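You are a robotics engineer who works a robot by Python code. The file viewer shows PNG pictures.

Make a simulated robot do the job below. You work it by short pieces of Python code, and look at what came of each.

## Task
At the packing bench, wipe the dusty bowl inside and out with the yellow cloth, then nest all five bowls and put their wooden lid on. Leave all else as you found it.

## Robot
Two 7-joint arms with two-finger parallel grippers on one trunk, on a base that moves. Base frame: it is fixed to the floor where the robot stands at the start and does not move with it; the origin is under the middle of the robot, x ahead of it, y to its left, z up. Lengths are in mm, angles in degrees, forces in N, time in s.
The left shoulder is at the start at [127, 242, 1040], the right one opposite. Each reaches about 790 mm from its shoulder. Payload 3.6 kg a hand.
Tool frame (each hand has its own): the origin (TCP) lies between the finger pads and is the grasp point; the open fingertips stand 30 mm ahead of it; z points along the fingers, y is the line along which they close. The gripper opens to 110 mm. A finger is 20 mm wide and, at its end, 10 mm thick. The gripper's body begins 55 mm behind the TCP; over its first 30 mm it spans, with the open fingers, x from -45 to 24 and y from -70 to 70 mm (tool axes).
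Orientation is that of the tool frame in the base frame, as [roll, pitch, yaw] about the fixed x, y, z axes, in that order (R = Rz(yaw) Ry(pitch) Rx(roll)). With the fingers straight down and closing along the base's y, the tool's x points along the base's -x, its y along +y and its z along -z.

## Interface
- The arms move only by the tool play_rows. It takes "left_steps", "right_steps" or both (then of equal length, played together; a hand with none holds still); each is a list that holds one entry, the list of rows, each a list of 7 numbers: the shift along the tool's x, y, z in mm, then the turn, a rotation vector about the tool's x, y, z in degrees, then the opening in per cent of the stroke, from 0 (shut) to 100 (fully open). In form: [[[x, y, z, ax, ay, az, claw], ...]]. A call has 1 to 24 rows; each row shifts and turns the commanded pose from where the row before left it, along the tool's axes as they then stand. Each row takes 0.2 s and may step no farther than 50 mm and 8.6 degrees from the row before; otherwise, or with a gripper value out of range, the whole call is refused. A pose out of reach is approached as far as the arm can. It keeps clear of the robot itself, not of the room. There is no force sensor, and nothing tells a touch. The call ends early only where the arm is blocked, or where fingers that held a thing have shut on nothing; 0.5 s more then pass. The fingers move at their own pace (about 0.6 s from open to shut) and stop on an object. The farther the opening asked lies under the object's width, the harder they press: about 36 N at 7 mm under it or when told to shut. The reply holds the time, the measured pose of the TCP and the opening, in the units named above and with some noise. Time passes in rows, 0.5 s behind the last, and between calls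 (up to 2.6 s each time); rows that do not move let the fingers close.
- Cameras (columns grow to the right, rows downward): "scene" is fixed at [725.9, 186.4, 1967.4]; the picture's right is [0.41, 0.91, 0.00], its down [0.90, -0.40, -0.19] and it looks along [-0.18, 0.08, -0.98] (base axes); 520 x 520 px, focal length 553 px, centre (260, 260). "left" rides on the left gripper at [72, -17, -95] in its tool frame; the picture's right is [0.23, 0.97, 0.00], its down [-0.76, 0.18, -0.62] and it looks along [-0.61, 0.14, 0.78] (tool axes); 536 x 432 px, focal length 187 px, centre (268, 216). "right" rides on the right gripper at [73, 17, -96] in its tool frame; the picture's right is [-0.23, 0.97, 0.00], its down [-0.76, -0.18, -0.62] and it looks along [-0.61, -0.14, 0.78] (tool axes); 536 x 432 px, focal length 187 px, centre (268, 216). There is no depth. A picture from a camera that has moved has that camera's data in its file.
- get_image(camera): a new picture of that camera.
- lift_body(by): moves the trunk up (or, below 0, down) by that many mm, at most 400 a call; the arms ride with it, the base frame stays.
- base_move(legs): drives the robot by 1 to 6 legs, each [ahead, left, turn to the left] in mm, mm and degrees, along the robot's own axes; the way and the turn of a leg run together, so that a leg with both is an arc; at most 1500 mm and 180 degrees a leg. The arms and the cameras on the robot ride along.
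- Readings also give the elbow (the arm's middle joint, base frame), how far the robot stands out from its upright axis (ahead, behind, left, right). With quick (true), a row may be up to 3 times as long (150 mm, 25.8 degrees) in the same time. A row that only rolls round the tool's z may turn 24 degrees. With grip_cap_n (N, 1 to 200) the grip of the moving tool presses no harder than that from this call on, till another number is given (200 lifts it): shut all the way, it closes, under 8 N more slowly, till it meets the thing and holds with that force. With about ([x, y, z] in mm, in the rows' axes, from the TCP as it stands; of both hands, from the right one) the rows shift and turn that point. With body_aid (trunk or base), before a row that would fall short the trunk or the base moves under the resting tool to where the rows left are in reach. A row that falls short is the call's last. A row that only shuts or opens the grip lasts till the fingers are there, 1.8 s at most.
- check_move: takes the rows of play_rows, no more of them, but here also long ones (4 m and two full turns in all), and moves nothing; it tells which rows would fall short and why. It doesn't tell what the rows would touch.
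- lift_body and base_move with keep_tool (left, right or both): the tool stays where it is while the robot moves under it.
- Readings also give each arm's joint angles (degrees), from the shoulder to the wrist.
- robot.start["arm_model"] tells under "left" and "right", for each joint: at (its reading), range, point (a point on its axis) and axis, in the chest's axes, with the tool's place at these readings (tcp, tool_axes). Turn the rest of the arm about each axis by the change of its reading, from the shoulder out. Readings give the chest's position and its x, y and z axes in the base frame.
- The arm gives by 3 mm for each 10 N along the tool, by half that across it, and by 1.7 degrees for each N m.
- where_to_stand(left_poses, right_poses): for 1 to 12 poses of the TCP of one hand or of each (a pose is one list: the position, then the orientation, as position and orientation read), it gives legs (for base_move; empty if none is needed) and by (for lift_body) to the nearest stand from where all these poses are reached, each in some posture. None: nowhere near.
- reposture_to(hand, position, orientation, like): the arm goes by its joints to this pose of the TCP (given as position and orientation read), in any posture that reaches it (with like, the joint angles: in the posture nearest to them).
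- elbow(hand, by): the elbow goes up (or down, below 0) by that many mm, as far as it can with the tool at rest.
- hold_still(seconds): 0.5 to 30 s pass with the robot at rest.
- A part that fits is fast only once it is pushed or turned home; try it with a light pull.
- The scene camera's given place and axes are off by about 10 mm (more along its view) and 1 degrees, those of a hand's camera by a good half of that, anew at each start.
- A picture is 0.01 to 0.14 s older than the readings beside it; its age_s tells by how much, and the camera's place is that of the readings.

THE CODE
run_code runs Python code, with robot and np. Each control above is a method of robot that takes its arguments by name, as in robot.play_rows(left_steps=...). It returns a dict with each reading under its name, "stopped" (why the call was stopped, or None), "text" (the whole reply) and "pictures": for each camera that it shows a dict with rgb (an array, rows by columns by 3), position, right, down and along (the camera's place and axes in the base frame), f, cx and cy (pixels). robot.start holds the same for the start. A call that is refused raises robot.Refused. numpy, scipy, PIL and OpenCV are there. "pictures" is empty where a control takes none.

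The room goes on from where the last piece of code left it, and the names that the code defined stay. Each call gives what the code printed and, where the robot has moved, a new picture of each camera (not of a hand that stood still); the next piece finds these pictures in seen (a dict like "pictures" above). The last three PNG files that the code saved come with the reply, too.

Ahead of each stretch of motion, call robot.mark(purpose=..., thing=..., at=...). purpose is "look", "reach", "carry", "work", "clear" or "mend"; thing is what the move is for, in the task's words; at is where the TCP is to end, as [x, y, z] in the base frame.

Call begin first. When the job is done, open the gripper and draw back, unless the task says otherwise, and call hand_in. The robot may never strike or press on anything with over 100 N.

Request:
begin()

```text
The code runs in /workdir/runs/start0.
t: 0.0
left_position: [344.5, 414.1, 1037.6]
left_orientation: [-180.0, -0.1, -180.0]
left_opening: 109.9
left_joint angles: [44.3, 131.2, -12.1, 123.9, 163.3, -103.2, 50.1]
left_elbow: [59.6, 479.1, 1231.3]
right_position: [572.5, -354.7, 968.1]
right_orientation: [180.0, 0.0, 179.9]
right_opening: 109.9
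right_joint angles: [127.5, 55.5, -97.5, 87.6, 143.9, -123.5, 75.3]
right_elbow: [317.7, -482.9, 1104.7]
trunk travel left (down, up): [-159.0, 604.0]
robot x, y, heading: [0.1, -3.5, -0.1]
stands out: [626.0, 270.0, 556.0, 550.0]
chest position: [108.5, -0.2, 1045.1]
chest axes: [[0.9535, 0.0, -0.3014], [0.0, 1.0, 0.0], [0.3014, 0.0, 0.9535]]
at 0 s; pictures: scene, right, left
```

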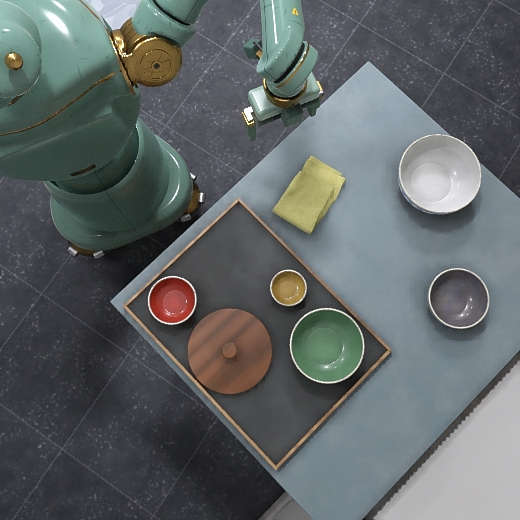

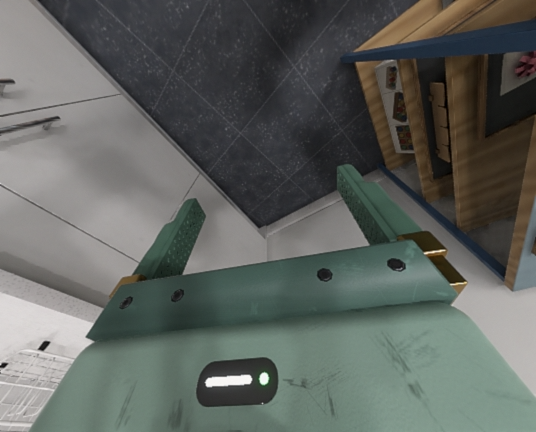

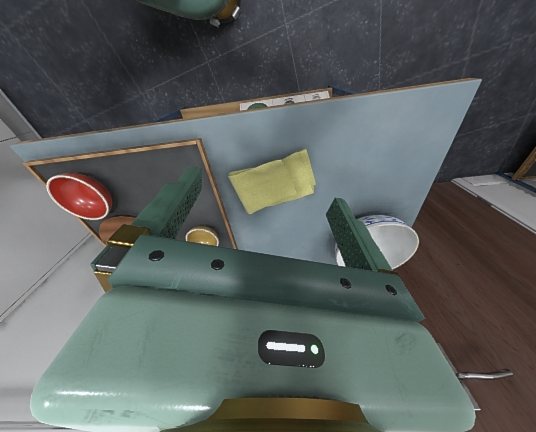

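```python
import numpy as np, json
from PIL import Image
s=robot.start
print([k for k in s.keys()])
print(s['arm_model'])
for k,v in s['pictures'].items():
    print(k,{a:(b if a!='rgb' else b.shape) for a,b in v.items()})
print([m for m in dir(robot) if not m.startswith('_')])
im=Image.fromarray(s['pictures']['scene']['rgb'])
im.resize((1560,1560),Image.LANCZOS).save('scene_big.png')
Image.fromarray(s['pictures']['left']['rgb']).resize((1608,1296),Image.LANCZOS).save('left_big.png')
```

```text
['stopped', 'text', 't', 'left_position', 'left_orientation', 'left_opening', 'left_joint angles', 'left_elbow', 'right_position', 'right_orientation', 'right_opening', 'right_joint angles', 'right_elbow', 'trunk travel left (down, up)', 'robot x, y, heading', 'stands out', 'chest position', 'chest axes', 'pictures', 'arm_model']
{'left': {'at': [44.32, 131.21, -12.14, 123.92, 163.33, -103.19, 50.1], 'range': [[-66.0, 170.0], [-23.0, 147.0], [-147.0, 147.0], [2.0, 144.0], [-164.0, 164.0], [-164.0, 164.0], [-172.0, 172.0]], 'point': [[19.3, 173.7, 0.1], [19.3, 241.7, 0.1], [-23.8, 312.1, 44.2], [-100.7, 480.5, 163.8], [-13.1, 472.8, 203.8], [168.8, 413.1, 245.0], [185.4, 413.1, 192.6]], 'axis': [[0.0, -1.0, 0.0], [0.7151, 0.0, 0.699], [0.4605, -0.7523, -0.4711], [0.3638, 0.6441, -0.6729], [-0.9289, 0.3048, -0.2104], [-0.7836, -0.5561, 0.2769], [-0.3012, -0.0002, 0.9536]], 'slides': [False, False, False, False, False, False, False], 'tcp': [226.0, 413.2, 63.8], 'tool_axes': [[-0.9536, -0.0008, -0.3012], [-0.0008, 1.0, 0.0], [0.3012, 0.0002, -0.9536]]}, 'right': {'at': [127.48, 55.5, -97.5, 87.63, 143.88, -123.53, 75.28], 'range': [[-66.0, 170.0], [-23.0, 147.0], [-147.0, 147.0], [2.0, 144.0], [-164.0, 164.0], [-164.0, 164.0], [-172.0, 172.0]], 'point': [[19.3, -173.7, 0.1], [19.3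, -241.7, 0.1], [61.4, -318.9, 32.4], [180.7, -482.5, 119.2], [261.7, -458.6, 166.4], [407.7, -355.4, 246.3], [424.3, -355.4, 193.9]], 'axis': [[0.0, -1.0, 0.0], [0.6089, 0.0, -0.7932], [0.4493, -0.8241, 0.3449], [-0.5184, 0.0739, 0.8519], [0.7456, 0.5269, 0.408], [0.9493, -0.2203, -0.2243], [0.3017, 0.0001, -0.9534]], 'slides': [False, False, False, False, False, False, False], 'tcp': [465.0, -355.4, 65.1], 'tool_axes': [[-0.9534, 0.0004, -0.3017], [0.0004, 1.0, 0.0002], [0.3017, 0.0001, -0.9534]]}}
scene {'position': array([ 725.9,  186.4, 1967.4]), 'right': array([0.406 , 0.9139, 0.    ]), 'down': array([ 0.8964, -0.3983, -0.1945]), 'along': array([-0.1777,  0.079 , -0.9809]), 'f': 553.3, 'cx': 260.0, 'cy': 260.0, 'age_s': 0.041, 'rgb': (520, 520, 3)}
right {'position': array([ 499.5, -338.3, 1062.4]), 'right': array([ 2.295e-01,  9.734e-01, -5.000e-04]), 'down': array([ 0.761 , -0.179 ,  0.6236]), 'along': array([ 0.6068, -0.1435, -0.7817]), 'f': 186.7, 'cx': 268.0, 'cy': 216.0, 'age_s': 0.036, 'rgb': (432, 536, 3)}
left {'position': array([ 272.1,  395.3, 1133.7]), 'right': array([-2.286e-01,  9.736e-01, -3.000e-04]), 'down': array([0.761 , 0.1789, 0.6236]), 'along': array([ 0.6071,  0.1422, -0.7818]), 'f': 186.7, 'cx': 268.0, 'cy': 216.0, 'age_s': 0.048, 'rgb': (432, 536, 3)}
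['Refused', 'start']
at 0 s; pictures: scene_big.png, left_big.png
```

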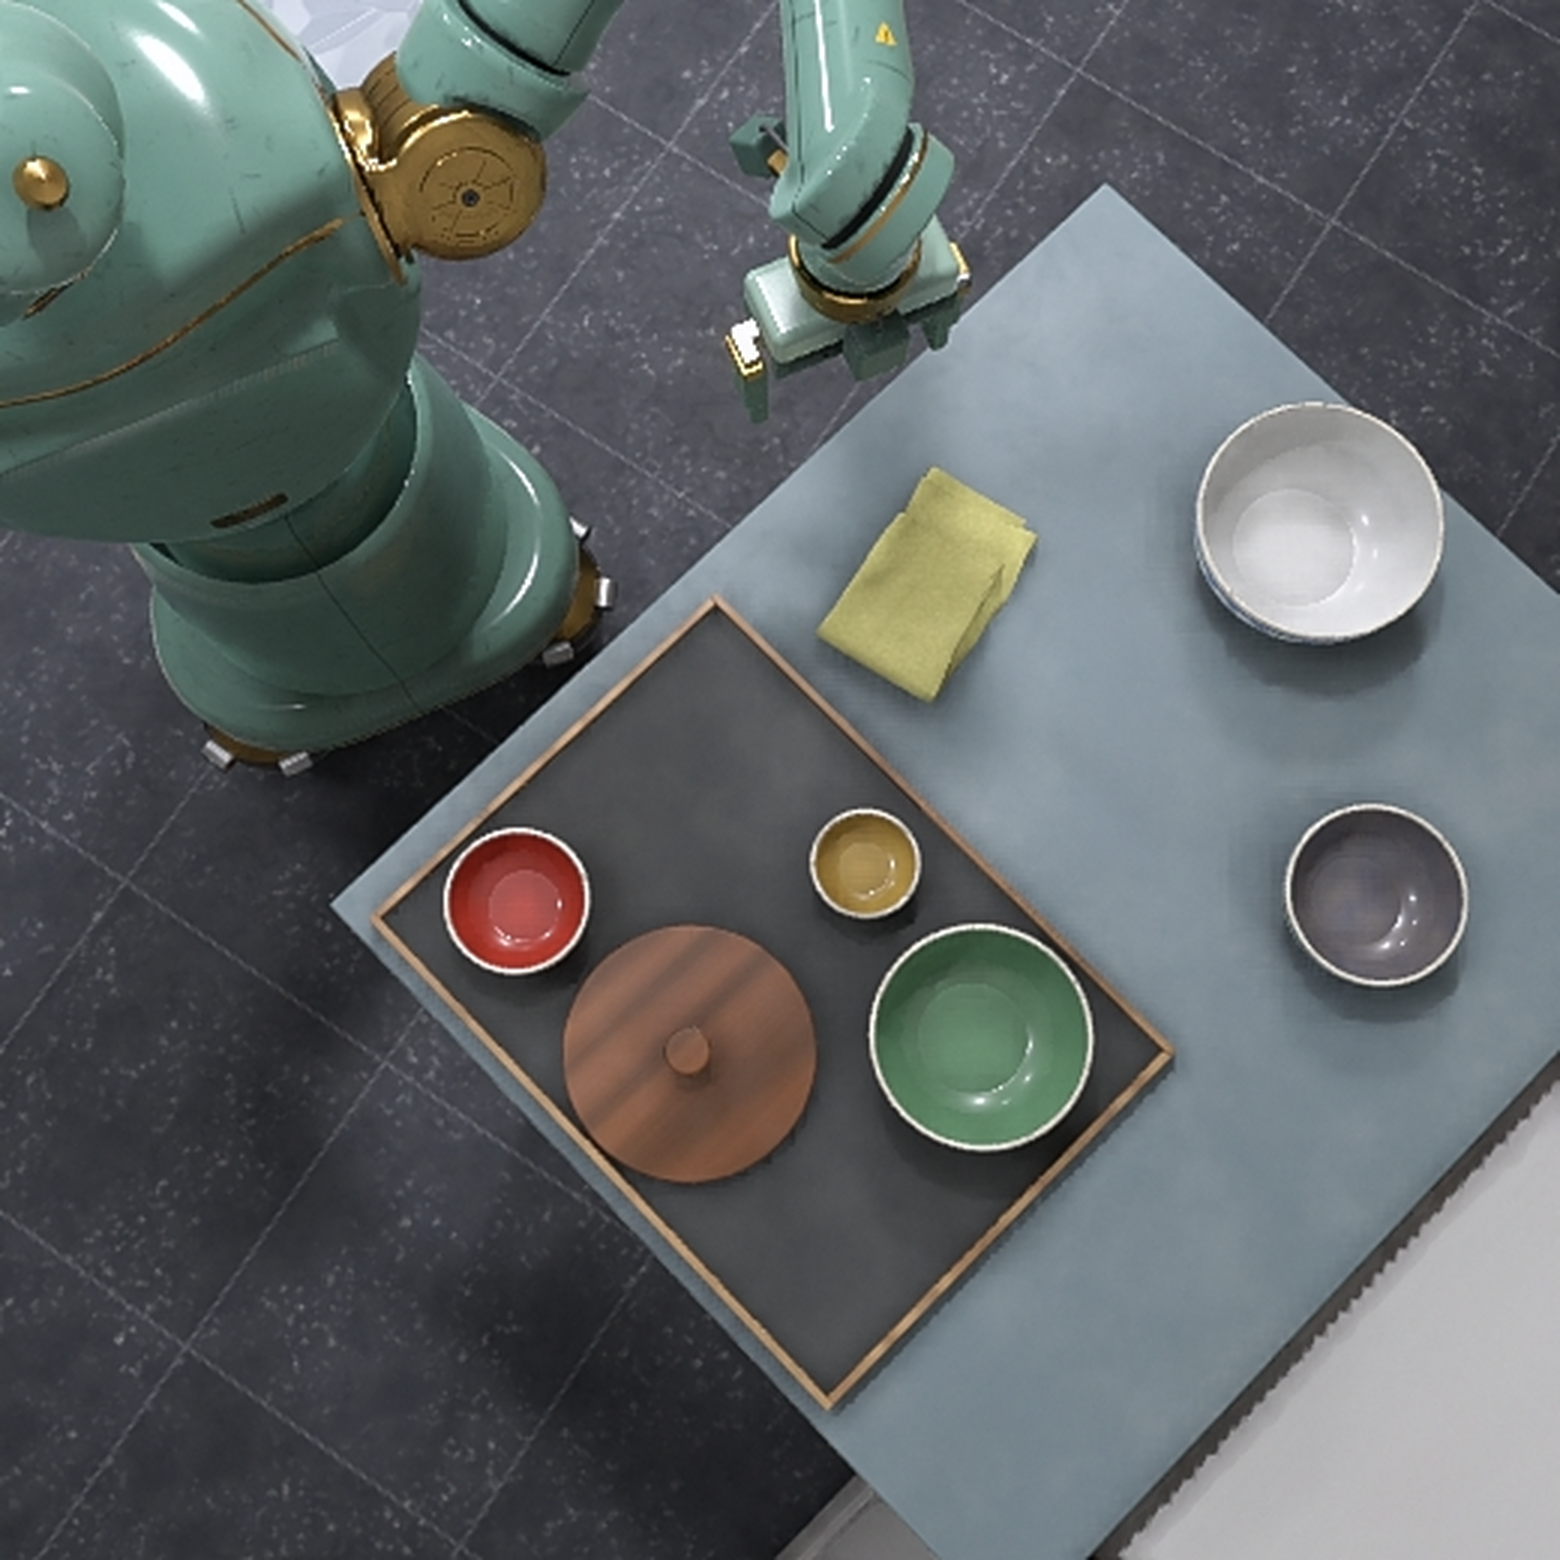

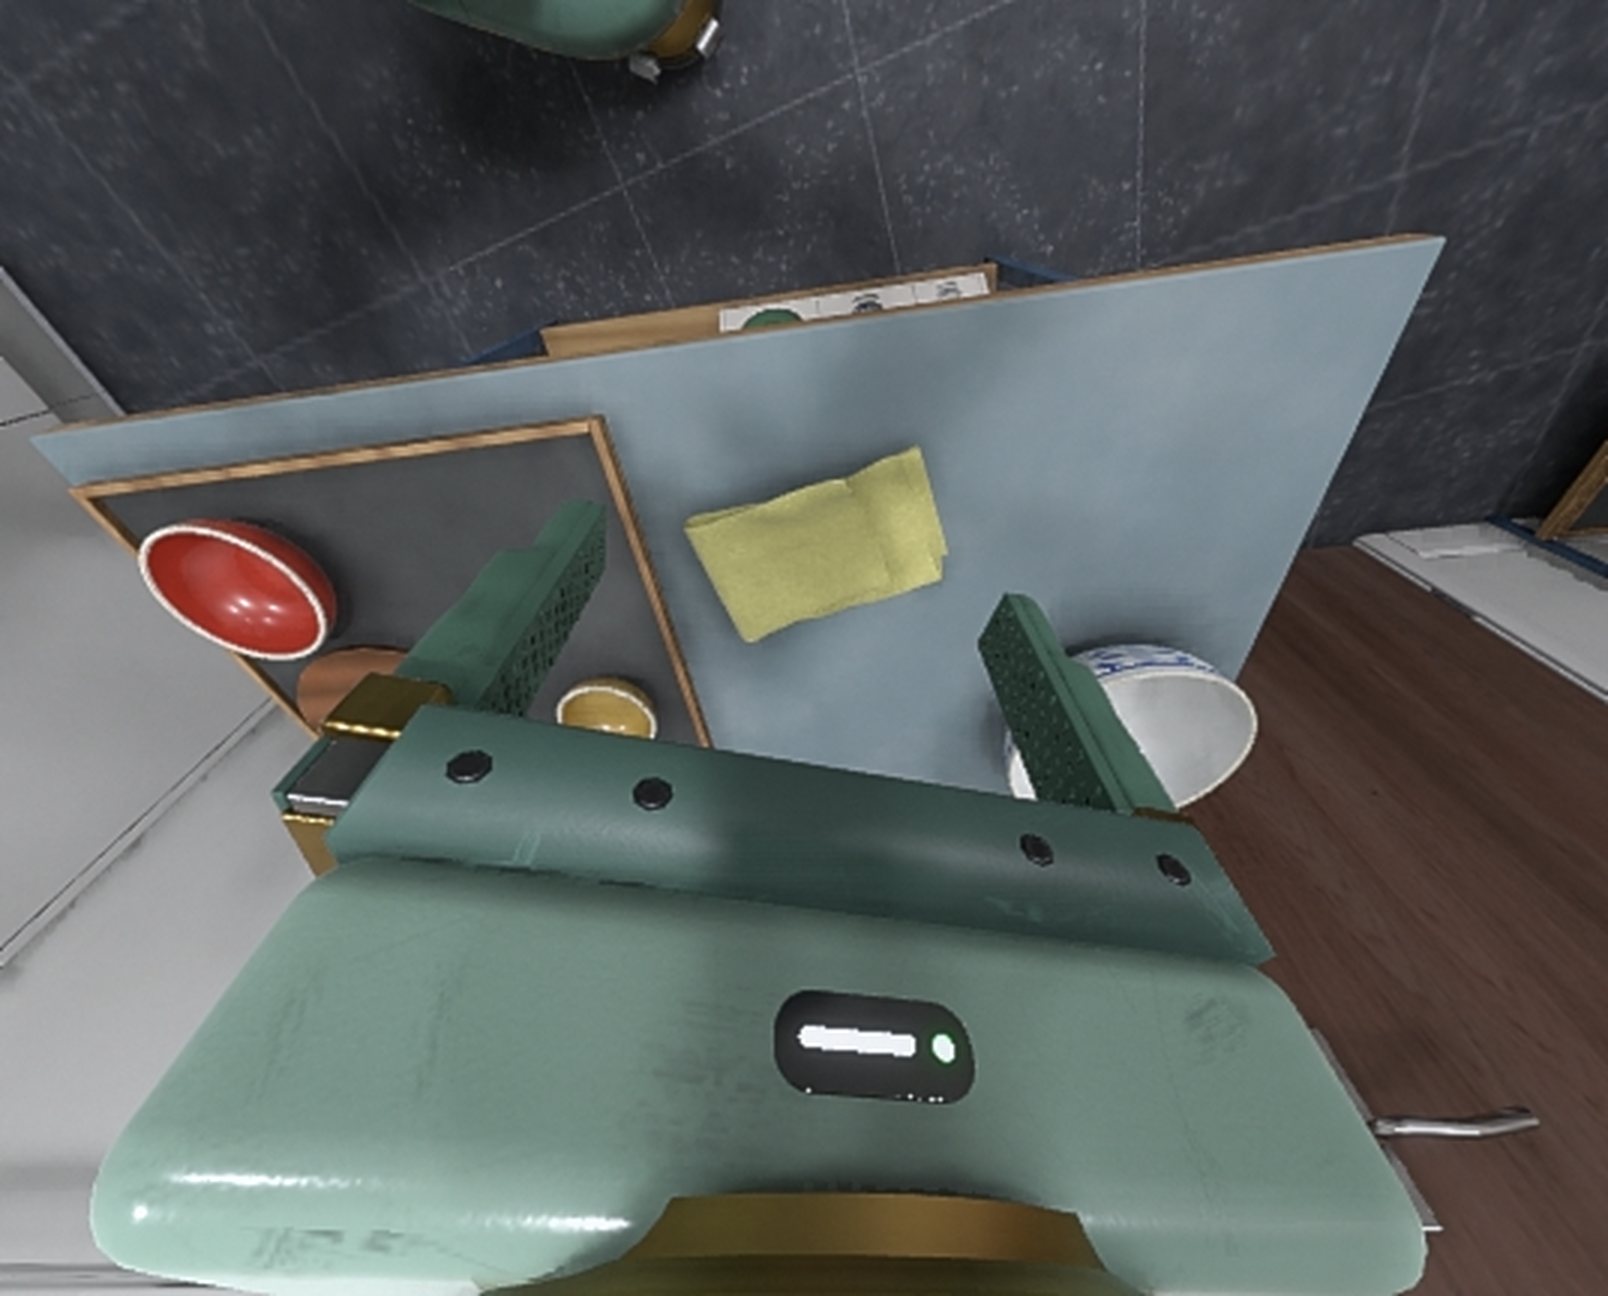

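```python
from scipy.spatial.transform import Rotation as Rot
import cv2
def ray(c,u,v):
    d=np.array(c['along'])+np.array(c['right'])*(u-c['cx'])/c['f']+np.array(c['down'])*(v-c['cy'])/c['f']
    return np.array(c['position'],float),d/np.linalg.norm(d)
def tri(obs):
    A=np.zeros((3,3));b=np.zeros(3);rs=[]
    for c,u,v in obs:
        o,d=ray(c,u,v);M=np.eye(3)-np.outer(d,d);A+=M;b+=M@o;rs.append((o,M))
    p=np.linalg.solve(A,b)
    return p,[float(np.linalg.norm(M@(p-o))) for o,M in rs]
def onz(c,u,v,z):
    o,d=ray(c,u,v);return o+d*(z-o[2])/d[2]
def proj(c,p):
    q=np.array(p,float)-c['position'];w=q@c['along']
    return np.stack([c['cx']+c['f']*(q@c['right'])/w,c['cy']+c['f']*(q@c['down'])/w],-1)
def snap(cam,n=1):
    ims=[]
    for i in range(n):
        r=robot.get_image(camera=cam);c=r['pictures'][cam];ims.append(c['rgb'].astype(float))
    c=dict(c);c['rgb']=np.clip(np.mean(ims,0),0,255).astype(np.uint8);c['f32']=np.mean(ims,0)
    return c
def crop(c,box,scale,name):
    im=Image.fromarray(c['rgb']).crop(box);im=im.resize((int(im.width*scale),int(im.height*scale)),Image.BICUBIC);im.save(name);return im
S0=snap('scene',8);L0=snap('left',6);R0=snap('right',2)
print(robot.get_image(camera='scene')['text'])
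for n,a,b in [('tabL',(1106,184),(1444,240)),('tabR',(332,905),(31,439)),('tray',(716,596),(600,418)),('c1',(818,632),(685,527)),('c2',(932,700),(750,642)),('c3',(934,467),(918,447)),('trayR',(372,918),(70,489)),('yel',(865,863),(606,716))]:
    print(n,tri([(S0,a[0]/3,a[1]/3),(L0,b[0]/3,b[1]/3)]))
crop(S0,(380,120,520,340),7,'a.png');crop(S0,(130,250,380,410),6,'b.png');crop(R0,(0,0,536,432),2.5,'c.png')
```

```text
taken
tabL (array([212.67503683, 679.74507678, 831.66278425]), [10.507566304252348, 10.507566304252565])
tabR (array([477.3808787 , -37.93640583, 796.68919693]), [12.275881455923804, 12.275881455923704])
tray (array([381.24603519, 300.21297943, 821.2871301 ]), [10.108886248511306, 10.108886248511338])
c1 (array([434.1003982 , 353.76329916, 826.91377317]), [7.361409289162014, 7.361409289161876])
c2 (array([511.10827241, 406.56862153, 828.04435517]), [6.8059417445218715, 6.805941744521817])
c3 (array([356.28211888, 474.07298705, 838.92758882]), [2.098046445961578, 2.0980464459614243])
trayR (array([498.83254202, -13.61704305, 811.09442003]), [10.666310532848904, 10.666310532848803])
yel (array([599.5286614 , 313.34583536, 835.43408792]), [6.180534759371071, 6.180534759371056])
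at 0 s; pictures: a.png, b.png, c.png
```

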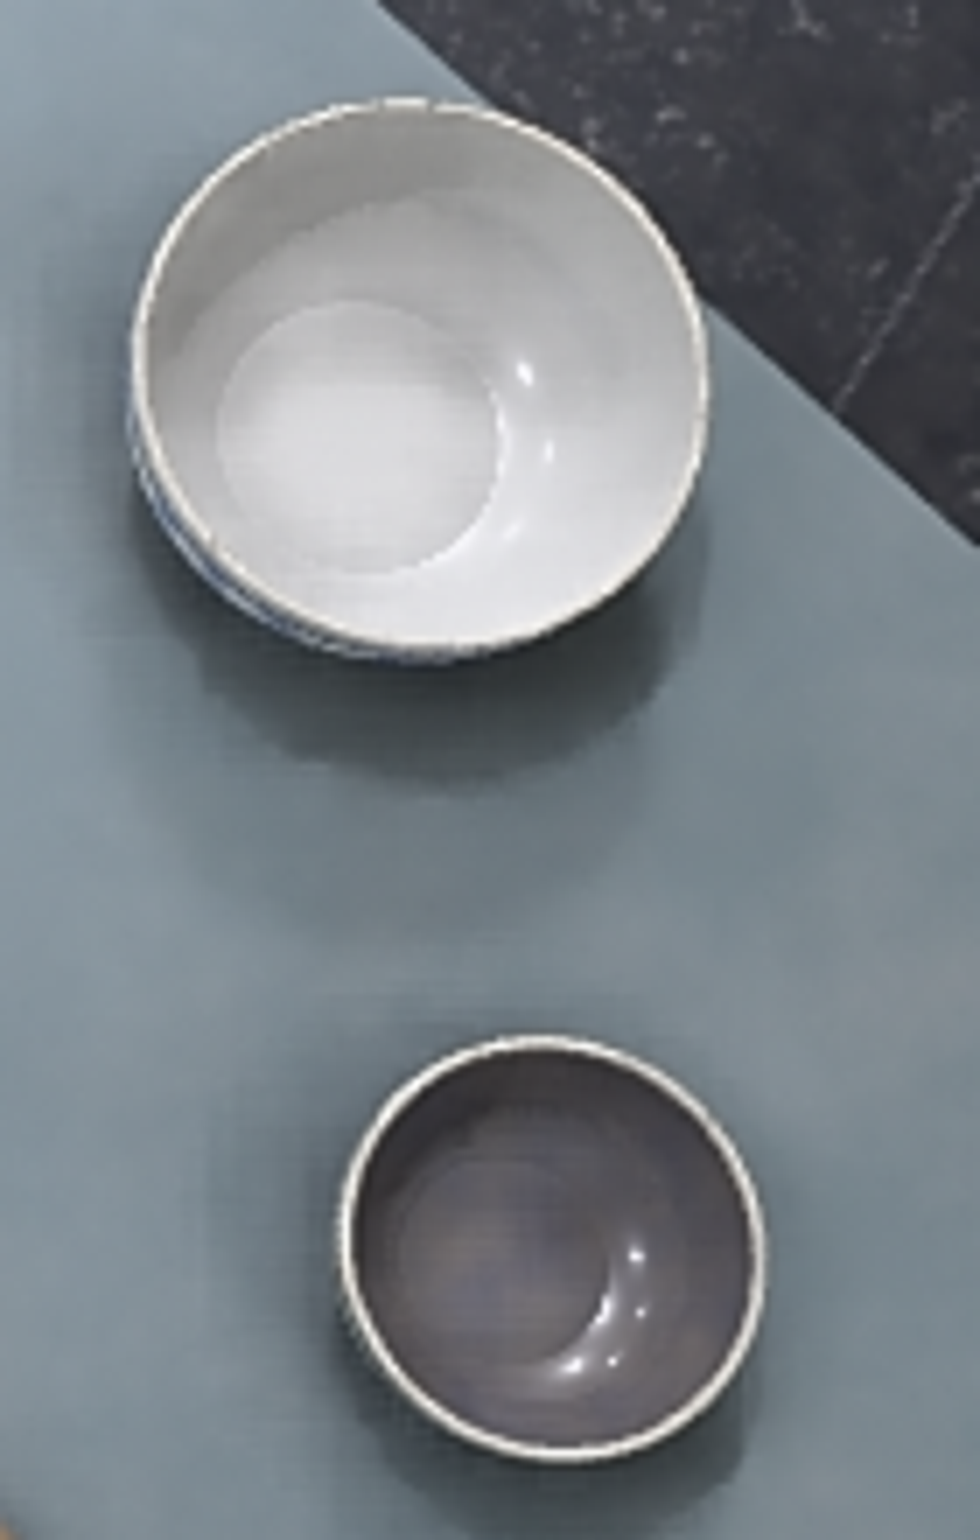

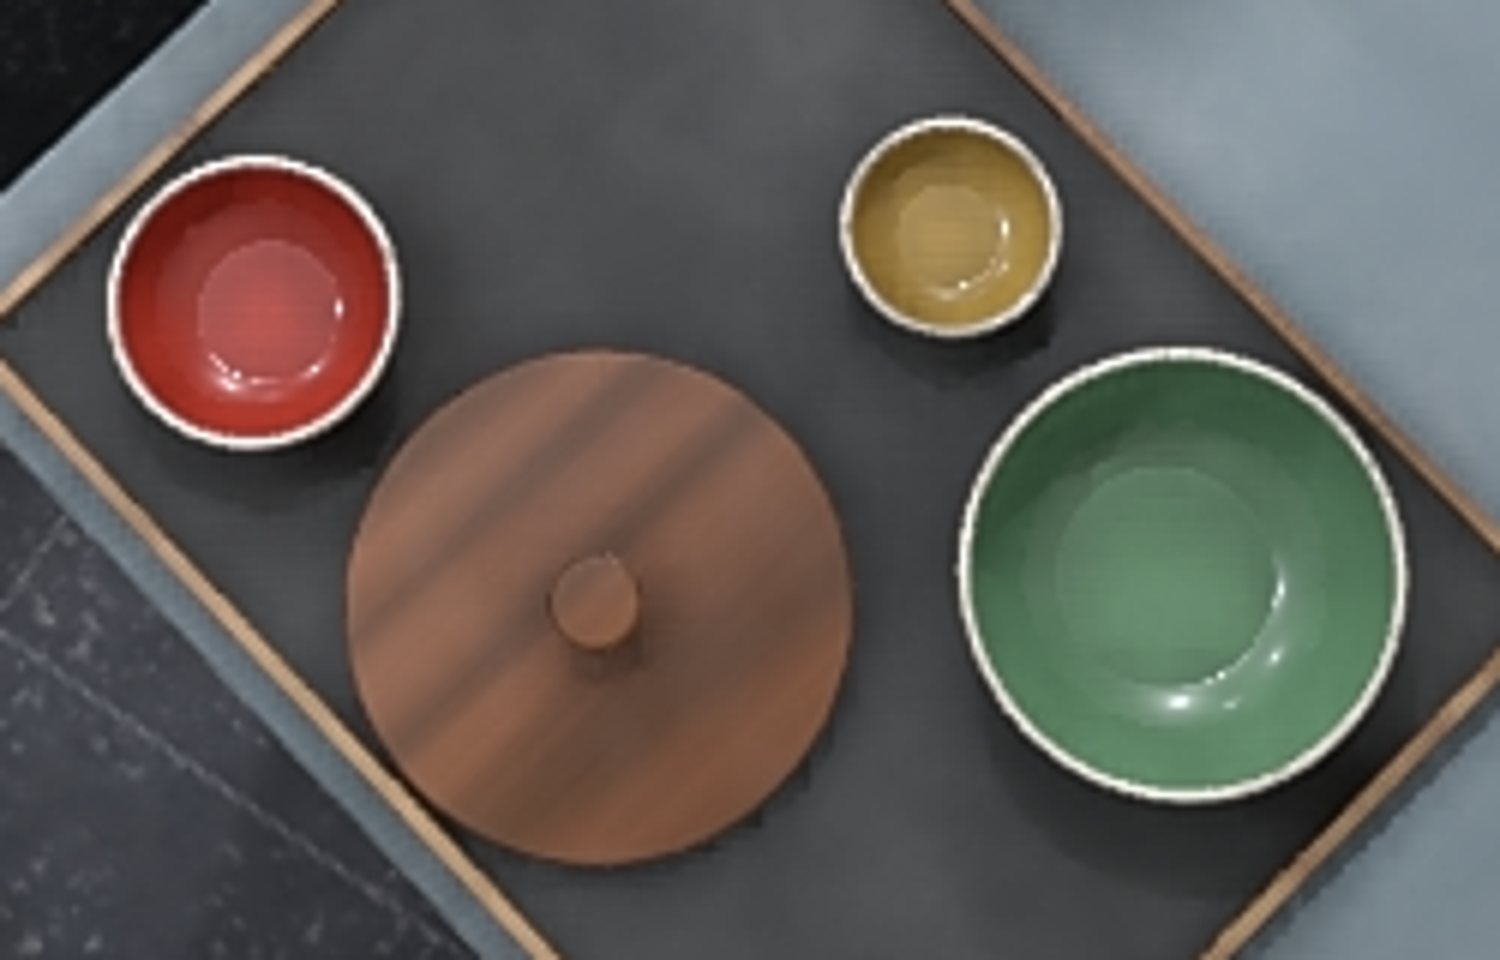

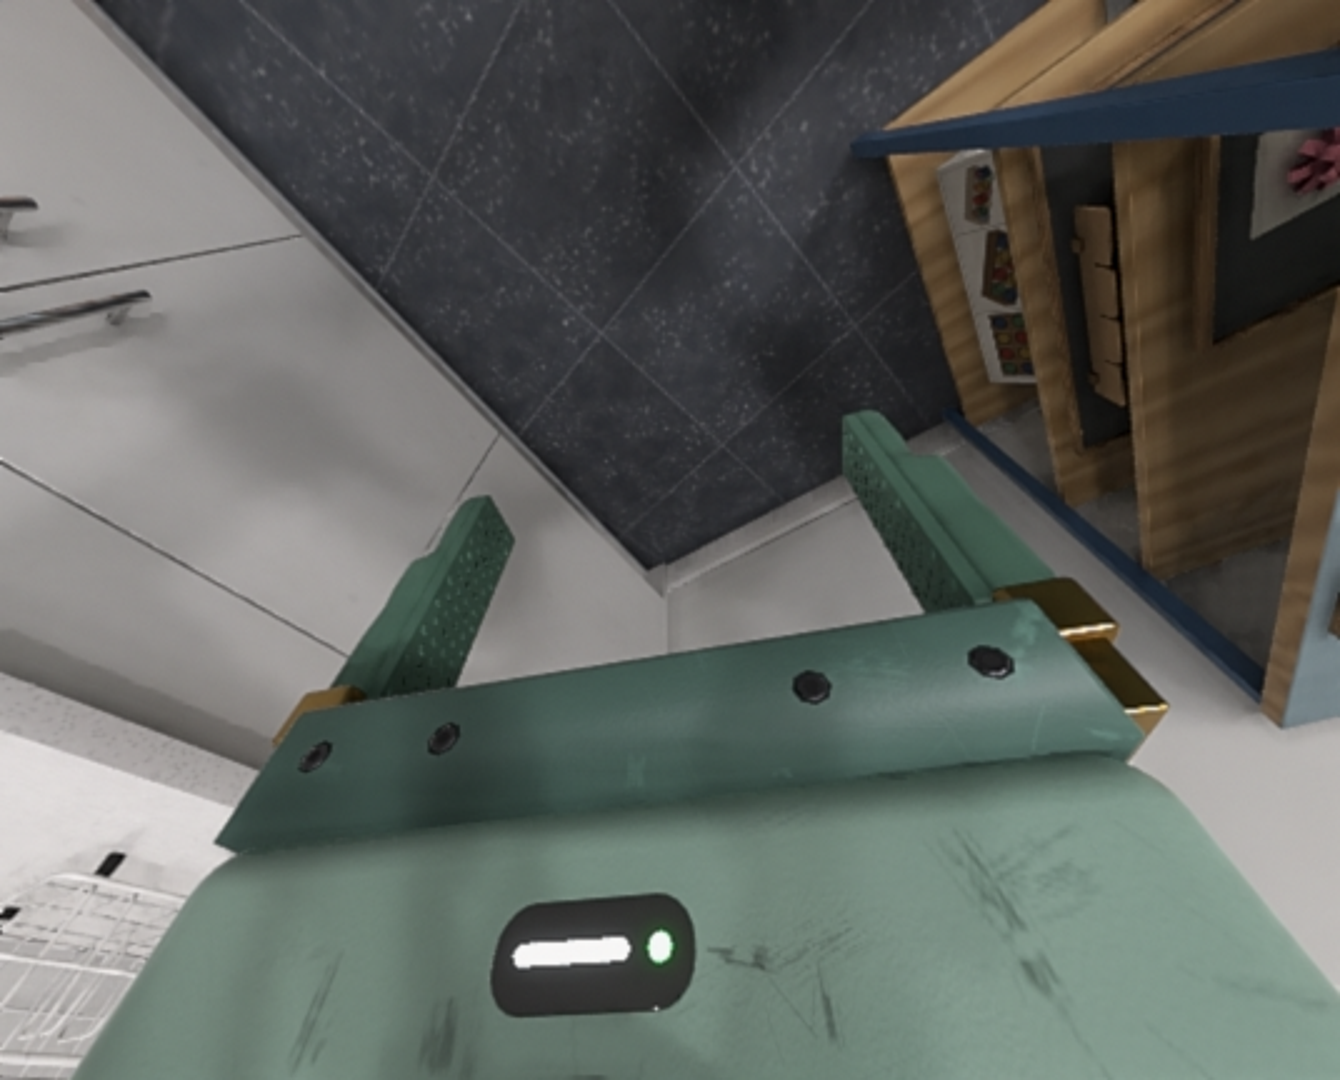

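```python
from scipy.ndimage import map_coordinates
from scipy.optimize import least_squares
def rim_pts(c,u0,v0,r0,dr=4,n=72):
    g=c['f32'].min(2) if 'f32' in c else c['rgb'].astype(float).min(2)
    out=[]
    for a in np.linspace(0,2*np.pi,n,endpoint=False):
        rs=np.arange(r0-dr,r0+dr,0.05)
        val=map_coordinates(g,[v0+rs*np.sin(a)-0.5,u0+rs*np.cos(a)-0.5],order=3)
        r=rs[np.argmax(val)];out.append((u0+r*np.cos(a),v0+r*np.sin(a)))
    return np.array(out)
def fitcirc(P):
    f=lambda x:np.hypot(P[:,0]-x[0],P[:,1]-x[1])-x[2]
    r=least_squares(f,[P[:,0].mean(),P[:,1].mean(),50],loss='soft_l1',f_scale=0.5);return r.x,np.median(np.abs(r.fun))
rims0={}
for n,(u,v,r,z) in dict(white=(440,173.7,40,905),blue=(459,298.3,29.3,880),green=(327.3,345.7,36.7,895),red=(172.5,300.5,23.6,870),yellow=(288.5,287.8,17.6,860)).items():
    p=rim_pts(S0,u,v,r,dr=2.5);rims0[n]=p
    P=np.array([onz(S0,*q,z) for q in p]);print(n,fitcirc(P))
print('lid',onz(S0,230,351.3,835),np.linalg.norm(onz(S0,130+346/6,351.3,835)-onz(S0,130+853/6,351.3,835)))
for n,a in dict(tl=(1106,184),tr=(332,905),far1=(1560,1050),far2=(1092,1560),lf=(1560,590),rt=(945,1560),tray1=(716,596),tray2=(372,918),tray3=(830,1410),tray4=(1174,1052),cloth=(928,580)).items():
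    print(n,onz(S0,a[0]/3,a[1]/3,820).round())
for cam,c in (('left',L0),('right',R0)):
    p=np.array(s[cam+'_position']);R=Rot.from_euler('xyz',s[cam+'_orientation'],degrees=True).as_matrix()
    for q in ([10,55,30],[-10,55,30],[10,-55,30],[-10,-55,30]):
        print(cam,q,(proj(c,p+R@q)*(3 if cam=='left' else 2.5)).round(1),(proj(S0,p+R@q)*3).round())
crop(S0,(225,20,345,150),10,'a.png');crop(S0,(260,145,360,245),10,'b.png');crop(L0,(210,130,340,230),10,'c.png')
```

```text
white (array([516.82158135, 677.73866078,  81.53307415]), np.float64(0.3078798428275391))
blue (array([758.46979705, 602.34716507,  58.53343737]), np.float64(0.15111059346919475))
green (array([736.08255457, 322.67639348,  69.96572034]), np.float64(0.10076689658790627))
red (array([530.38250346,  81.79720042,  47.21207383]), np.float64(0.11745279462498104))
yellow (array([600.75646733, 304.99263498,  35.64620193]), np.float64(0.12352528140113606))
lid [667.99585124 145.84885794 835.        ] 170.72594533359188
tl [197. 692. 820.]
tr [473. -41. 820.]
far1 [906. 689. 820.]
far2 [1068.  254.  820.]
lf [619. 850. 820.]
rt [1030.  168.  820.]
tray1 [376. 292. 820.]
tray2 [492. -19. 820.]
tray3 [916. 138. 820.]
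tray4 [800. 448. 820.]
cloth [427. 436. 820.]
left [10, 55, 30] [1023.7  579.5] [940. 335.]
left [-10, 55, 30] [990.8 638.2] [953. 363.]
left [10, -55, 30] [593.  487.3] [778. 403.]
left [-10, -55, 30] [593.  560.3] [791. 430.]
right [10, 55, 30] [857.3 409.2] [ -67. 1191.]
right [-10, 55, 30] [856.3 470.4] [ -57. 1222.]
right [10, -55, 30] [493.7 485.9] [-243. 1267.]
right [-10, -55, 30] [520.8 535.1] [-233. 1299.]
at 0 s; pictures: a.png, b.png, c.png
```

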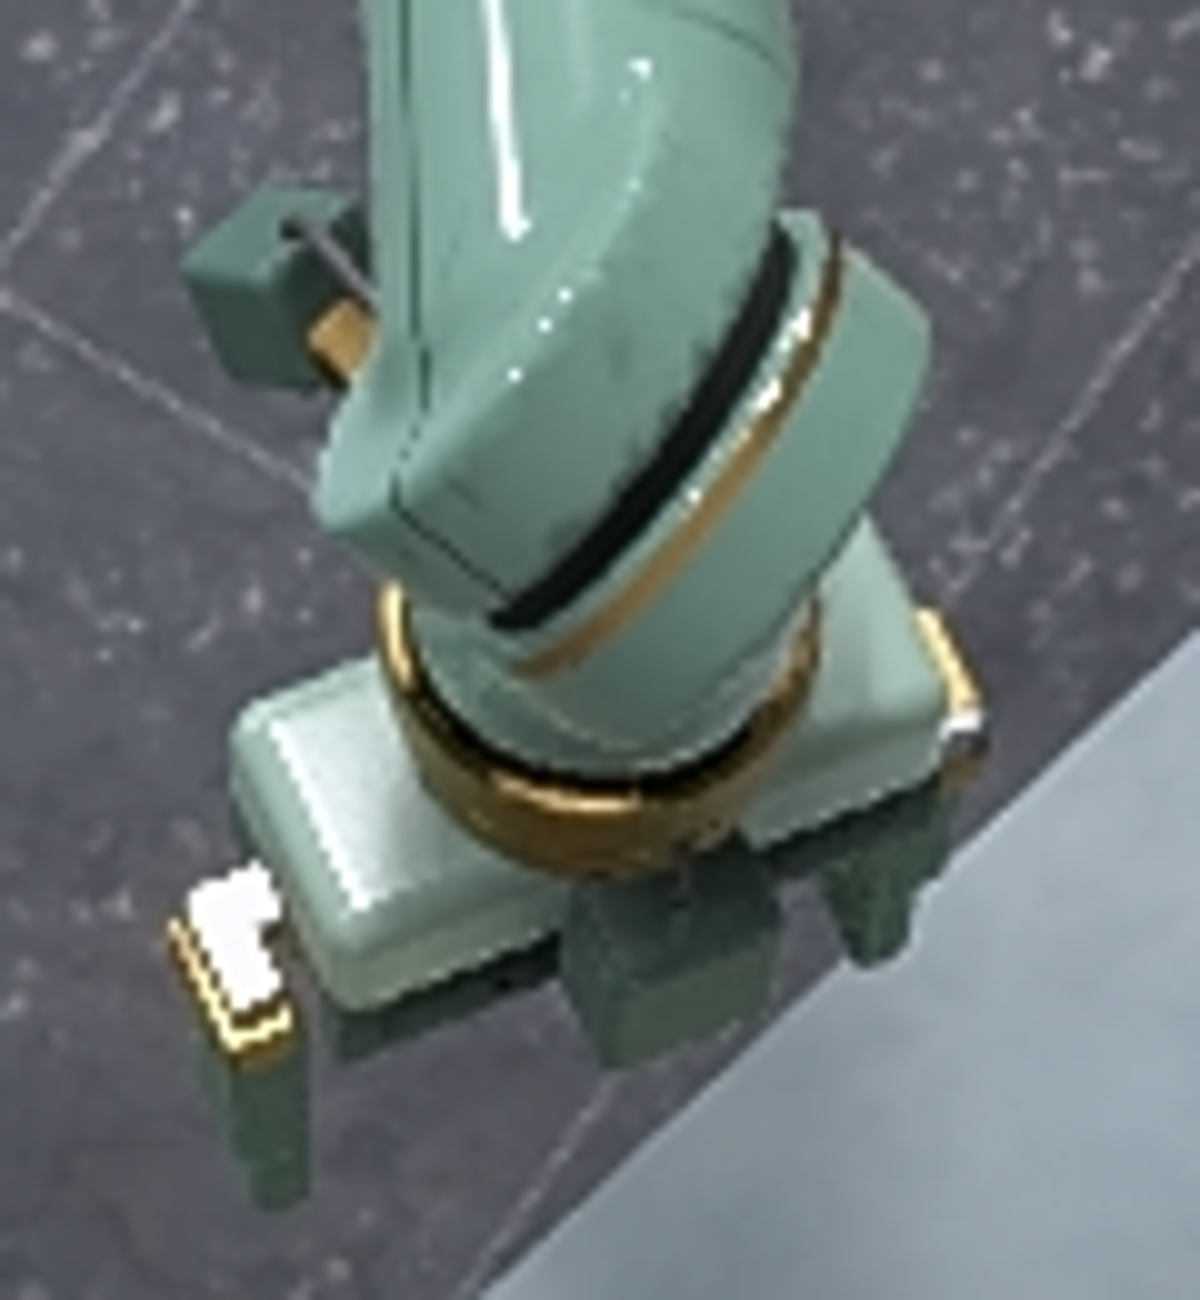

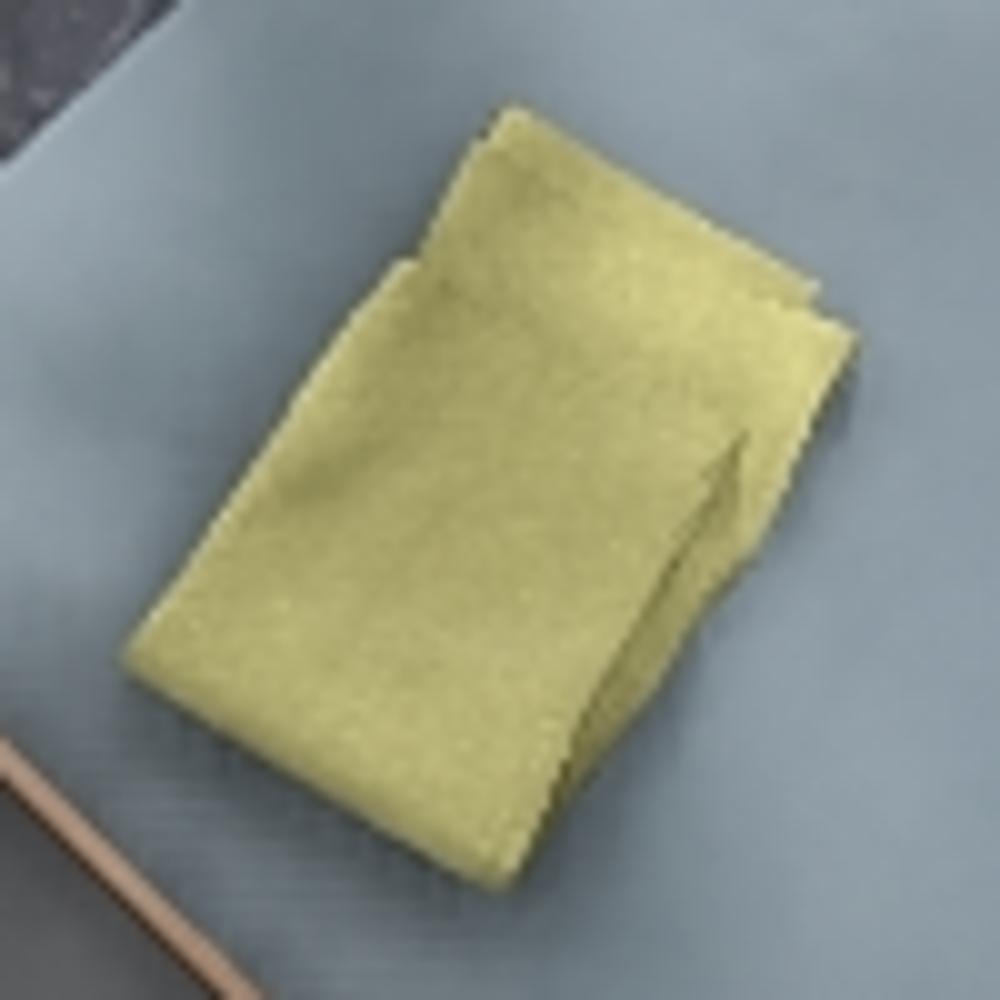

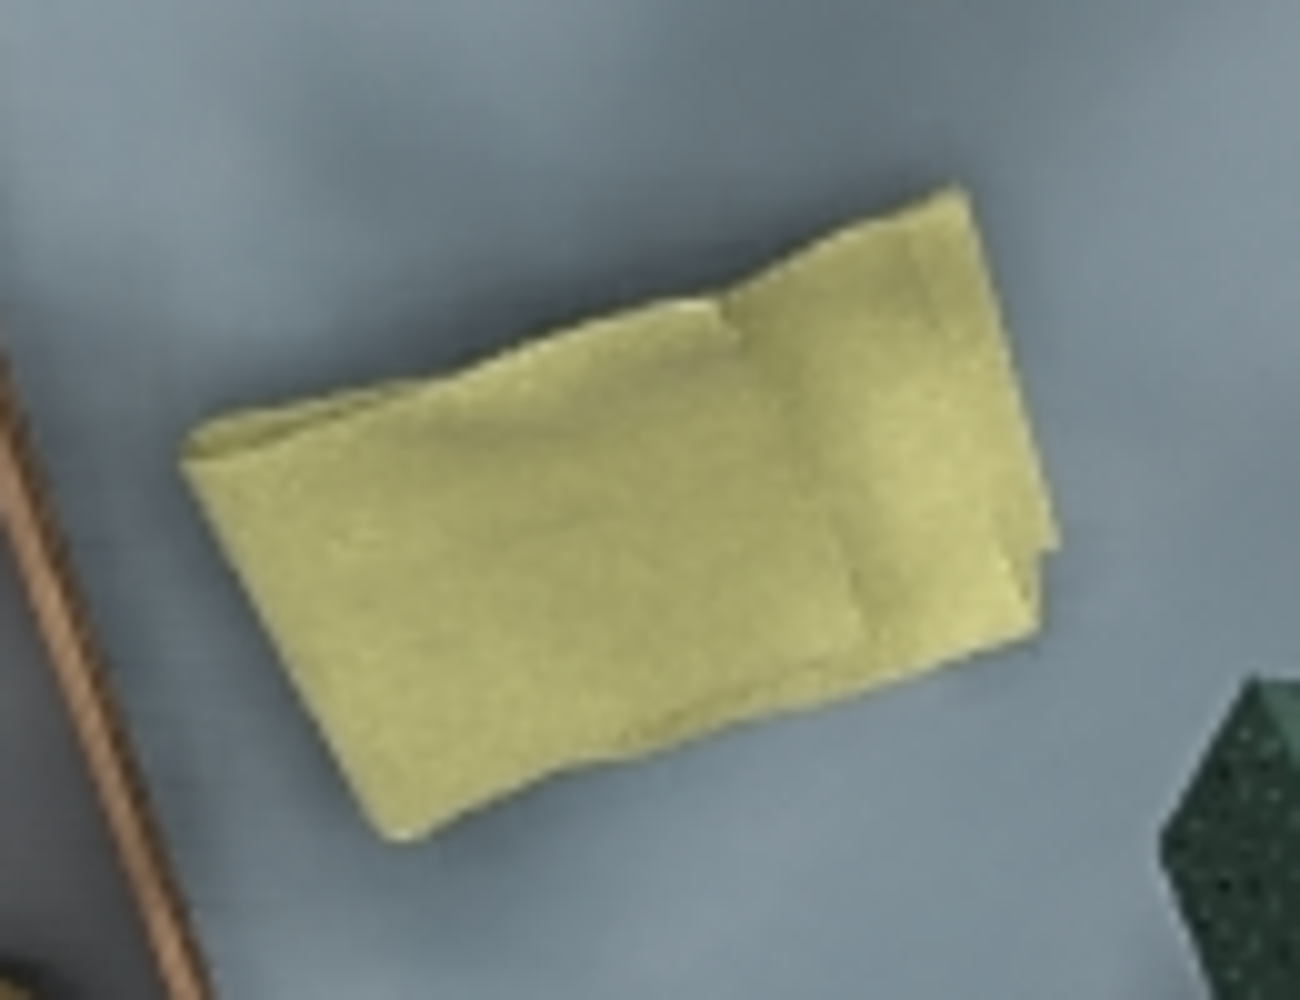

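```python
TH=np.radians(20.6);U=np.array([np.cos(TH),np.sin(TH),0]);V=np.array([-np.sin(TH),np.cos(TH),0]);Z=np.array([0,0,1.])
uv=lambda p:np.round([np.dot(p,U),np.dot(p,V),p[2]],1)
print('leg foot',uv(onz(R0,855/2.5,148/2.5,0)),'far leg',uv(onz(R0,948/2.5,412/2.5,0)))
print('cabinet foot',uv(onz(R0,655/2.5,570/2.5,0)),uv(onz(R0,110/2.5,30/2.5,0)))
for z in (100,200,300):
    print(z,'shelf corners',uv(onz(L0,543/3,330/3,z)),uv(onz(L0,995/3,262/3,z)),uv(onz(R0,885/2.5,150/2.5,z)))
print('legs L',uv(onz(L0,555/3,322/3,0)),uv(onz(L0,988/3,258/3,0)))
for a in [(440,712),(300,765),(608,595),(556,655)]:
    print(onz(S0,a[0]/3,a[1]/3,100).round())
print('wheel from L',onz(L0,645/3,78/3,70))
def Rm(o):return Rot.from_euler('xyz',o,degrees=True).as_matrix()
def eul(R):return Rot.from_matrix(R).as_euler('xyz',degrees=True)
def Rax(ax,deg):
    ax=np.array(ax,float);return Rot.from_rotvec(ax/np.linalg.norm(ax)*np.radians(deg)).as_matrix()
RD=np.diag([-1.,1,-1])
def down(yaw):return Rax(Z,yaw)@RD
def P6(p,R):return [float(x) for x in list(p)+list(eul(R))]
print(robot.where_to_stand(left_poses=[P6([735,650,900],down(20))],right_poses=[P6([427,436,850],down(35))])['text'])
print(robot.where_to_stand(left_poses=[P6([735,650,900],down(20))],right_poses=[P6([427,436,850],down(35)),P6([517,690,960],down(50)),P6([668,146,870],down(20)),P6([736,322,900],down(20))])['text'])
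```

```text
leg foot [ 505.6 -210.1    0. ] far leg [1097.  -195.7    0. ]
cabinet foot [ 1124. -1069.     0.] [ -276.7 -1123.3     0. ]
100 shelf corners [ 501.4 -167.8  100. ] [502.9 553.1 100. ] [ 519.6 -198.1  100. ]
200 shelf corners [ 491. -125.  200.] [492.3 526.1 200. ] [ 501.8 -228.7  200. ]
300 shelf corners [480.6 -82.3 300. ] [481.8 499.2 300. ] [ 484.1 -259.3  300. ]
legs L [ 502.6 -184.3    0. ] [506.3 568.1   0. ]
[155.  10. 100.]
[ 148. -160.  100.]
[104. 242. 100.]
[146. 159. 100.]
wheel from L [195.1529387  157.79266376  70.        ]
legs: [[75.0, 375.0, 0.0], [0.0, 0.0, -15.0]]
by: 0.0
legs: None
by: None
at 0 s; pictures: scene
```

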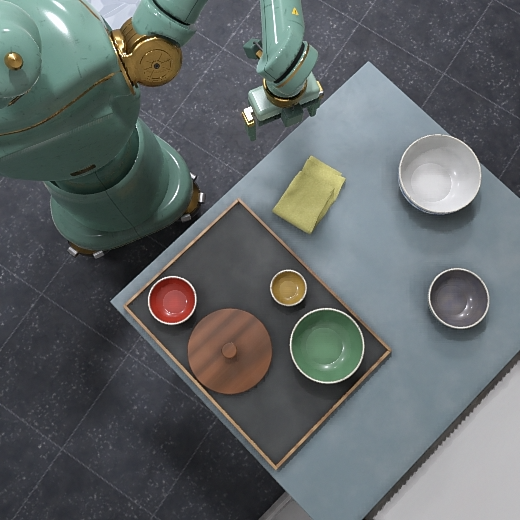

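```python
AM=s['arm_model']
def rodr(a,t):
    K=np.array([[0,-a[2],a[1]],[a[2],0,-a[0]],[-a[1],a[0],0]]);return np.eye(3)+np.sin(t)*K+(1-np.cos(t))*K@K
AMn={h:dict(at=np.array(m['at']),rng=np.array(m['range']),pt=np.array(m['point']),ax=np.array(m['axis'])/np.linalg.norm(m['axis'],axis=1)[:,None],tcp=np.array(m['tcp']),R=Rot.from_matrix(np.array(m['tool_axes']).T).as_matrix()) for h,m in AM.items()}
def fk(h,q,ch):
    m=AMn[h];R=ch[1].copy();t=ch[0].copy();pts=[];axs=[]
    for i in range(7):
        pts.append(R@m['pt'][i]+t);axs.append(R@m['ax'][i])
        Ri=rodr(m['ax'][i],np.radians(q[i]-m['at'][i]));t=t+R@(m['pt'][i]-Ri@m['pt'][i]);R=R@Ri
    return R@m['tcp']+t,R@m['R'],np.array(pts),np.array(axs)
def chest(r):return np.array(r['chest position']),Rot.from_matrix(np.array(r['chest axes']).T).as_matrix()
ch0=chest(s)
for h in('left','right'):
    p,R,pts,_=fk(h,s[h+'_joint angles'],ch0);print(p,eul(R),pts[3])
def ik(h,p,R,q0,ch,it=60,center=0.15):
    q=np.array(q0,float);rng=AMn[h]['rng'];mid=rng.mean(1);half=(rng[:,1]-rng[:,0])/2
    for k in range(it):
        pc,Rc,pts,axs=fk(h,q,ch)
        e=np.r_[(p-pc)/300,Rot.from_matrix(R@Rc.T).as_rotvec()]
        J=np.vstack([np.cross(axs,pc-pts).T/300,axs.T])
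        Ji=J.T@np.linalg.inv(J@J.T+1e-3*np.eye(6))
        x=(q-mid)/half;g=-center*np.sign(x)*np.abs(x)**5*(k<it-8)
        dq=Ji@e+(np.eye(7)-Ji@J)@g
        dq*=min(1,0.3/np.abs(dq).max());q=np.clip(q+np.degrees(dq),rng[:,0]+2,rng[:,1]-2)
    pc,Rc,pts,axs=fk(h,q,ch)
    return q,np.linalg.norm(p-pc),np.degrees(np.linalg.norm(Rot.from_matrix(R@Rc.T).as_rotvec())),pts[3]
W=lambda u,v,z:U*u+V*v+Z*z
def stand(u,v,hd):
    Rz=Rax(Z,hd);return W(u,v,0)+Rz@np.array([108.5,0,1045.]),Rz@ch0[1]
def frame(z,y):
    z=np.array(z,float);z/=np.linalg.norm(z);y=np.array(y,float);y=y-z*(y@z);y/=np.linalg.norm(y);return np.c_[np.cross(y,z),y,z]
def rimgrip(c,r,az,tilt,sgn):
    e=np.cos(np.radians(az))*U+np.sin(np.radians(az))*V;t=np.radians(tilt)
    R=frame(-Z*np.cos(t)-e*np.sin(t),sgn*e);return c+e*r-R[:,2]*12,R
for z in (820,830,840,850):print(z,onz(S0,431.1,182.4,z).round(1),onz(S0,380+505/7,120+1262/7,z).round(1))
for st in [(190,300,20.6),(180,280,26)]:
    ch=stand(*st);print(st)
    T=[('blue',  'left',rimgrip(W(921,297,880),58,az,18,1)) for az in (90,120,150)]
    T+=[('cloth','right',(W(553,258,850),down(33))),('lid','right',(W(677,-98,880),down(20))),('lidW','right',(W(722,453,990),down(50))),('green','right',rimgrip(W(803,43,895),70,-90,15,-1)),('greenW','right',rimgrip(W(722,453,990),70,-70,15,-1)),('red','right',rimgrip(W(525,-110,875),47,-90,15,-1)),('blueW','left',rimgrip(W(722,453,900),58,120,18,1))]
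    for n,h,(p,R) in T:
        q,ep,er,el=ik(h,p,R,s[h+'_joint angles'],ch);print(n,q.round(),round(ep,1),round(er,1),uv(el))
```

```text
[ 343.37712442  413.07471942 1037.93054634] [ 1.79952195e+02  1.39165565e-02 -1.79975606e+02] [  61.9349848   480.32191066 1231.63475102]
[ 571.57963918 -355.5734741   967.20280475] [1.79946158e+02 3.63344207e-02 1.79915100e+02] [ 316.7012395  -482.7        1104.36027346]
820 [511.9 688.7 820. ] [758.8 610.  820. ]
830 [513.8 684.3 830. ] [758.5 606.3 830. ]
840 [515.6 679.9 840. ] [758.3 602.6 840. ]
850 [517.5 675.6 850. ] [758.  598.9 850. ]
(190, 300, 20.6)
blue [-64. 145.  81.  49. 142. -92.  63.] 234.5 23.8 [ 586.8  697.  1075.1]
blue [-64. 145.  81.  66. 127. -82. 102.] 177.1 18.4 [ 586.8  697.  1075.1]
blue [-63. 145.  80.  78. 115. -82. 146.] 177.7 19.3 [ 585.9  697.1 1081. ]
cloth [ 121.   19. -102.  130.  123.  -91.  123.] 0.0 0.0 [ 613.8  -17.5 1105.1]
lid [ 109.   75.  -87.  110.  131. -116.   74.] 0.0 0.0 [ 423.9 -236.2 1044.7]
lidW [ 121.  -21.  -78.   41.  141. -130.   84.] 22.7 2.4 [ 588.4  196.8 1112.3]
green [ 106.   52.  -77.   76.  138. -116.   65.] 0.0 0.0 [ 532.6 -169.1 1038.7]
greenW [ 116.   -3.  -73.   61.  142. -121.   89.] 0.0 0.0 [ 622.3  102.4 1094.4]
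red [  89.  111.  -70.  123.  143. -103.   43.] 0.0 0.0 [ 237.5 -242.6 1076.5]
blueW [-30. 128.  48. 120. 128. -65. 103.] 0.0 0.0 [ 484.7  773.6 1166.9]
(180, 280, 26)
blue [-64. 145.  82.  47. 143. -93.  61.] 295.9 29.8 [ 537.7  712.5 1075.4]
blue [-64. 145.  82.  63. 128. -83.  99.] 239.1 24.4 [ 537.7  712.5 1075.4]
blue [-64. 145.  81.  74. 115. -82. 143.] 233.4 24.7 [ 537.4  712.6 1077. ]
cloth [ 122.   22. -103.  131.  122.  -91.  126.] 0.0 0.0 [ 628.4  -13.7 1105.9]
lid [ 107.   82.  -83.  113.  132. -117.   77.] 0.0 0.0 [ 429.5 -245.5 1041.6]
lidW [ 120.  -19.  -78.   43.  141. -131.   87.] 0.0 0.0 [ 594.3  203.1 1109. ]
green [ 106.   59.  -78.   81.  138. -114.   66.] 0.0 0.0 [ 537.4 -182.9 1039.7]
greenW [ 116.    2.  -74.   64.  141. -120.   91.] 0.0 0.0 [ 634.5   95.6 1094.1]
red [ 89. 119. -73. 125. 143. -99.  42.] 0.0 0.0 [ 238.2 -244.6 1088.2]
blueW [-38. 134.  56. 112. 131. -67.  98.] 0.0 0.0 [ 464.9  758.9 1158.1]
at 0 s; pictures: none, as the robot has not moved
```

```python
def ony(c,u,v,y):
    o,d=ray(c,u,v);return o+d*(y-o[1])/d[1]
print('slot',ony(S0,(250+20)/3,(510+14)/3,-3.5),'seam top',ony(S0,(318+20)/3,(572+14)/3,-3.5),'seam bottom',ony(S0,(413+20)/3,(700+14)/3,-3.5))
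print('blue thing',onz(S0,340/3,90/3,0),onz(S0,340/3,90/3,400))
for p in [(-250,350,0),(-250,900,0),(100,900,0),(-140,866,1200)]:print(p,proj(S0,p).round())
ch=stand(195,305,23)
for n,h,(p,R) in T:
    q,ep,er,el=ik(h,p,R,s['right_joint angles'],ch);print(n,q.round(),round(ep,1),round(er,1),uv(el))
```

```text
slot [129.6894442   -3.5        680.92332328] seam top [ 96.28656287  -3.5        422.82298382] seam bottom [137.29550669  -3.5         46.61022966]
blue thing [-712.2863545   191.46088417    0.        ] [-419.88290741  190.43193547  400.        ]
(-250, 350, 0) [195. 114.]
(-250, 900, 0) [326.  61.]
(100, 900, 0) [365. 138.]
(-140, 866, 1200) [ 415. -257.]
blue [ 103.   -6.  -51.   24.  104. -113.   61.] 21.8 1.9 [ 622.2  509.9 1034.3]
blue [ 103.    4.  -70.   49.  111. -102.  102.] 0.0 0.0 [ 624.6  561.2 1023.6]
blue [110.   7. -87.  63. 110. -93. 142.] 0.0 0.0 [ 624.2  572.4 1051.8]
cloth [ 122.   23. -103.  134.  122.  -90.  125.] 0.0 0.0 [ 626.4  -13.8 1107.8]
lid [ 107.   81.  -84.  112.  132. -117.   73.] 0.0 0.0 [ 421.6 -231.5 1041.8]
lidW [ 122.  -16.  -81.   52.  144. -128.   89.] 0.0 0.0 [ 608.8  194.6 1115.1]
green [ 106.   58.  -78.   80.  139. -115.   65.] 0.0 0.0 [ 533.2 -171.4 1040.1]
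greenW [ 117.    3.  -75.   68.  143. -118.   91.] 0.0 0.0 [ 639.1   92.2 1096.9]
red [  88.  117.  -72.  123.  144. -101.   39.] 0.0 0.0 [ 236.4 -225.9 1086.7]
blueW [114.  55. -87. 119. 124. -92. 120.] 0.0 0.0 [ 504.   798.1 1062.8]
at 0 s; pictures: none, as the robot has not moved
```

```python
d=W(200,305,0)-np.array([0.1,-3.5,0]);th=23.1
l=Rax(Z,-th/2+0.1)@d/np.sinc(np.radians(th/2)/np.pi);print(l)
robot.mark(purpose='reach',thing='yellow cloth',at=[float(x) for x in W(200,305,0)+Rax(Z,23)@np.array([572,-351,968])])
st=robot.base_move(legs=[[float(l[0]),float(l[1]),th]]);print(st['text'])
```

```text
[150.56856106 338.66216459   0.        ]
t: 2.9
left_position: [225.6, 881.6, 1037.5]
left_orientation: [180.0, 0.0, -156.4]
left_opening: 109.9
left_joint angles: [44.3, 131.2, -12.1, 123.9, 163.3, -103.2, 50.1]
left_elbow: [-62.7, 829.9, 1230.5]
right_position: [741.9, 269.4, 967.8]
right_orientation: [180.0, -0.1, -156.4]
right_opening: 109.9
right_joint angles: [127.5, 55.5, -97.5, 87.6, 143.9, -123.6, 75.3]
right_elbow: [558.4, 51.2, 1107.7]
trunk travel left (down, up): [-159.0, 604.0]
robot x, y, heading: [75.3, 366.2, 23.6]
stands out: [626.0, 312.0, 556.0, 549.0]
chest position: [174.6, 408.4, 1046.1]
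chest axes: [[0.8737, 0.3817, -0.3016], [-0.4004, 0.9163, -0.0003], [0.2762, 0.121, 0.9534]]
at 3 s; pictures: scene, right, left
```

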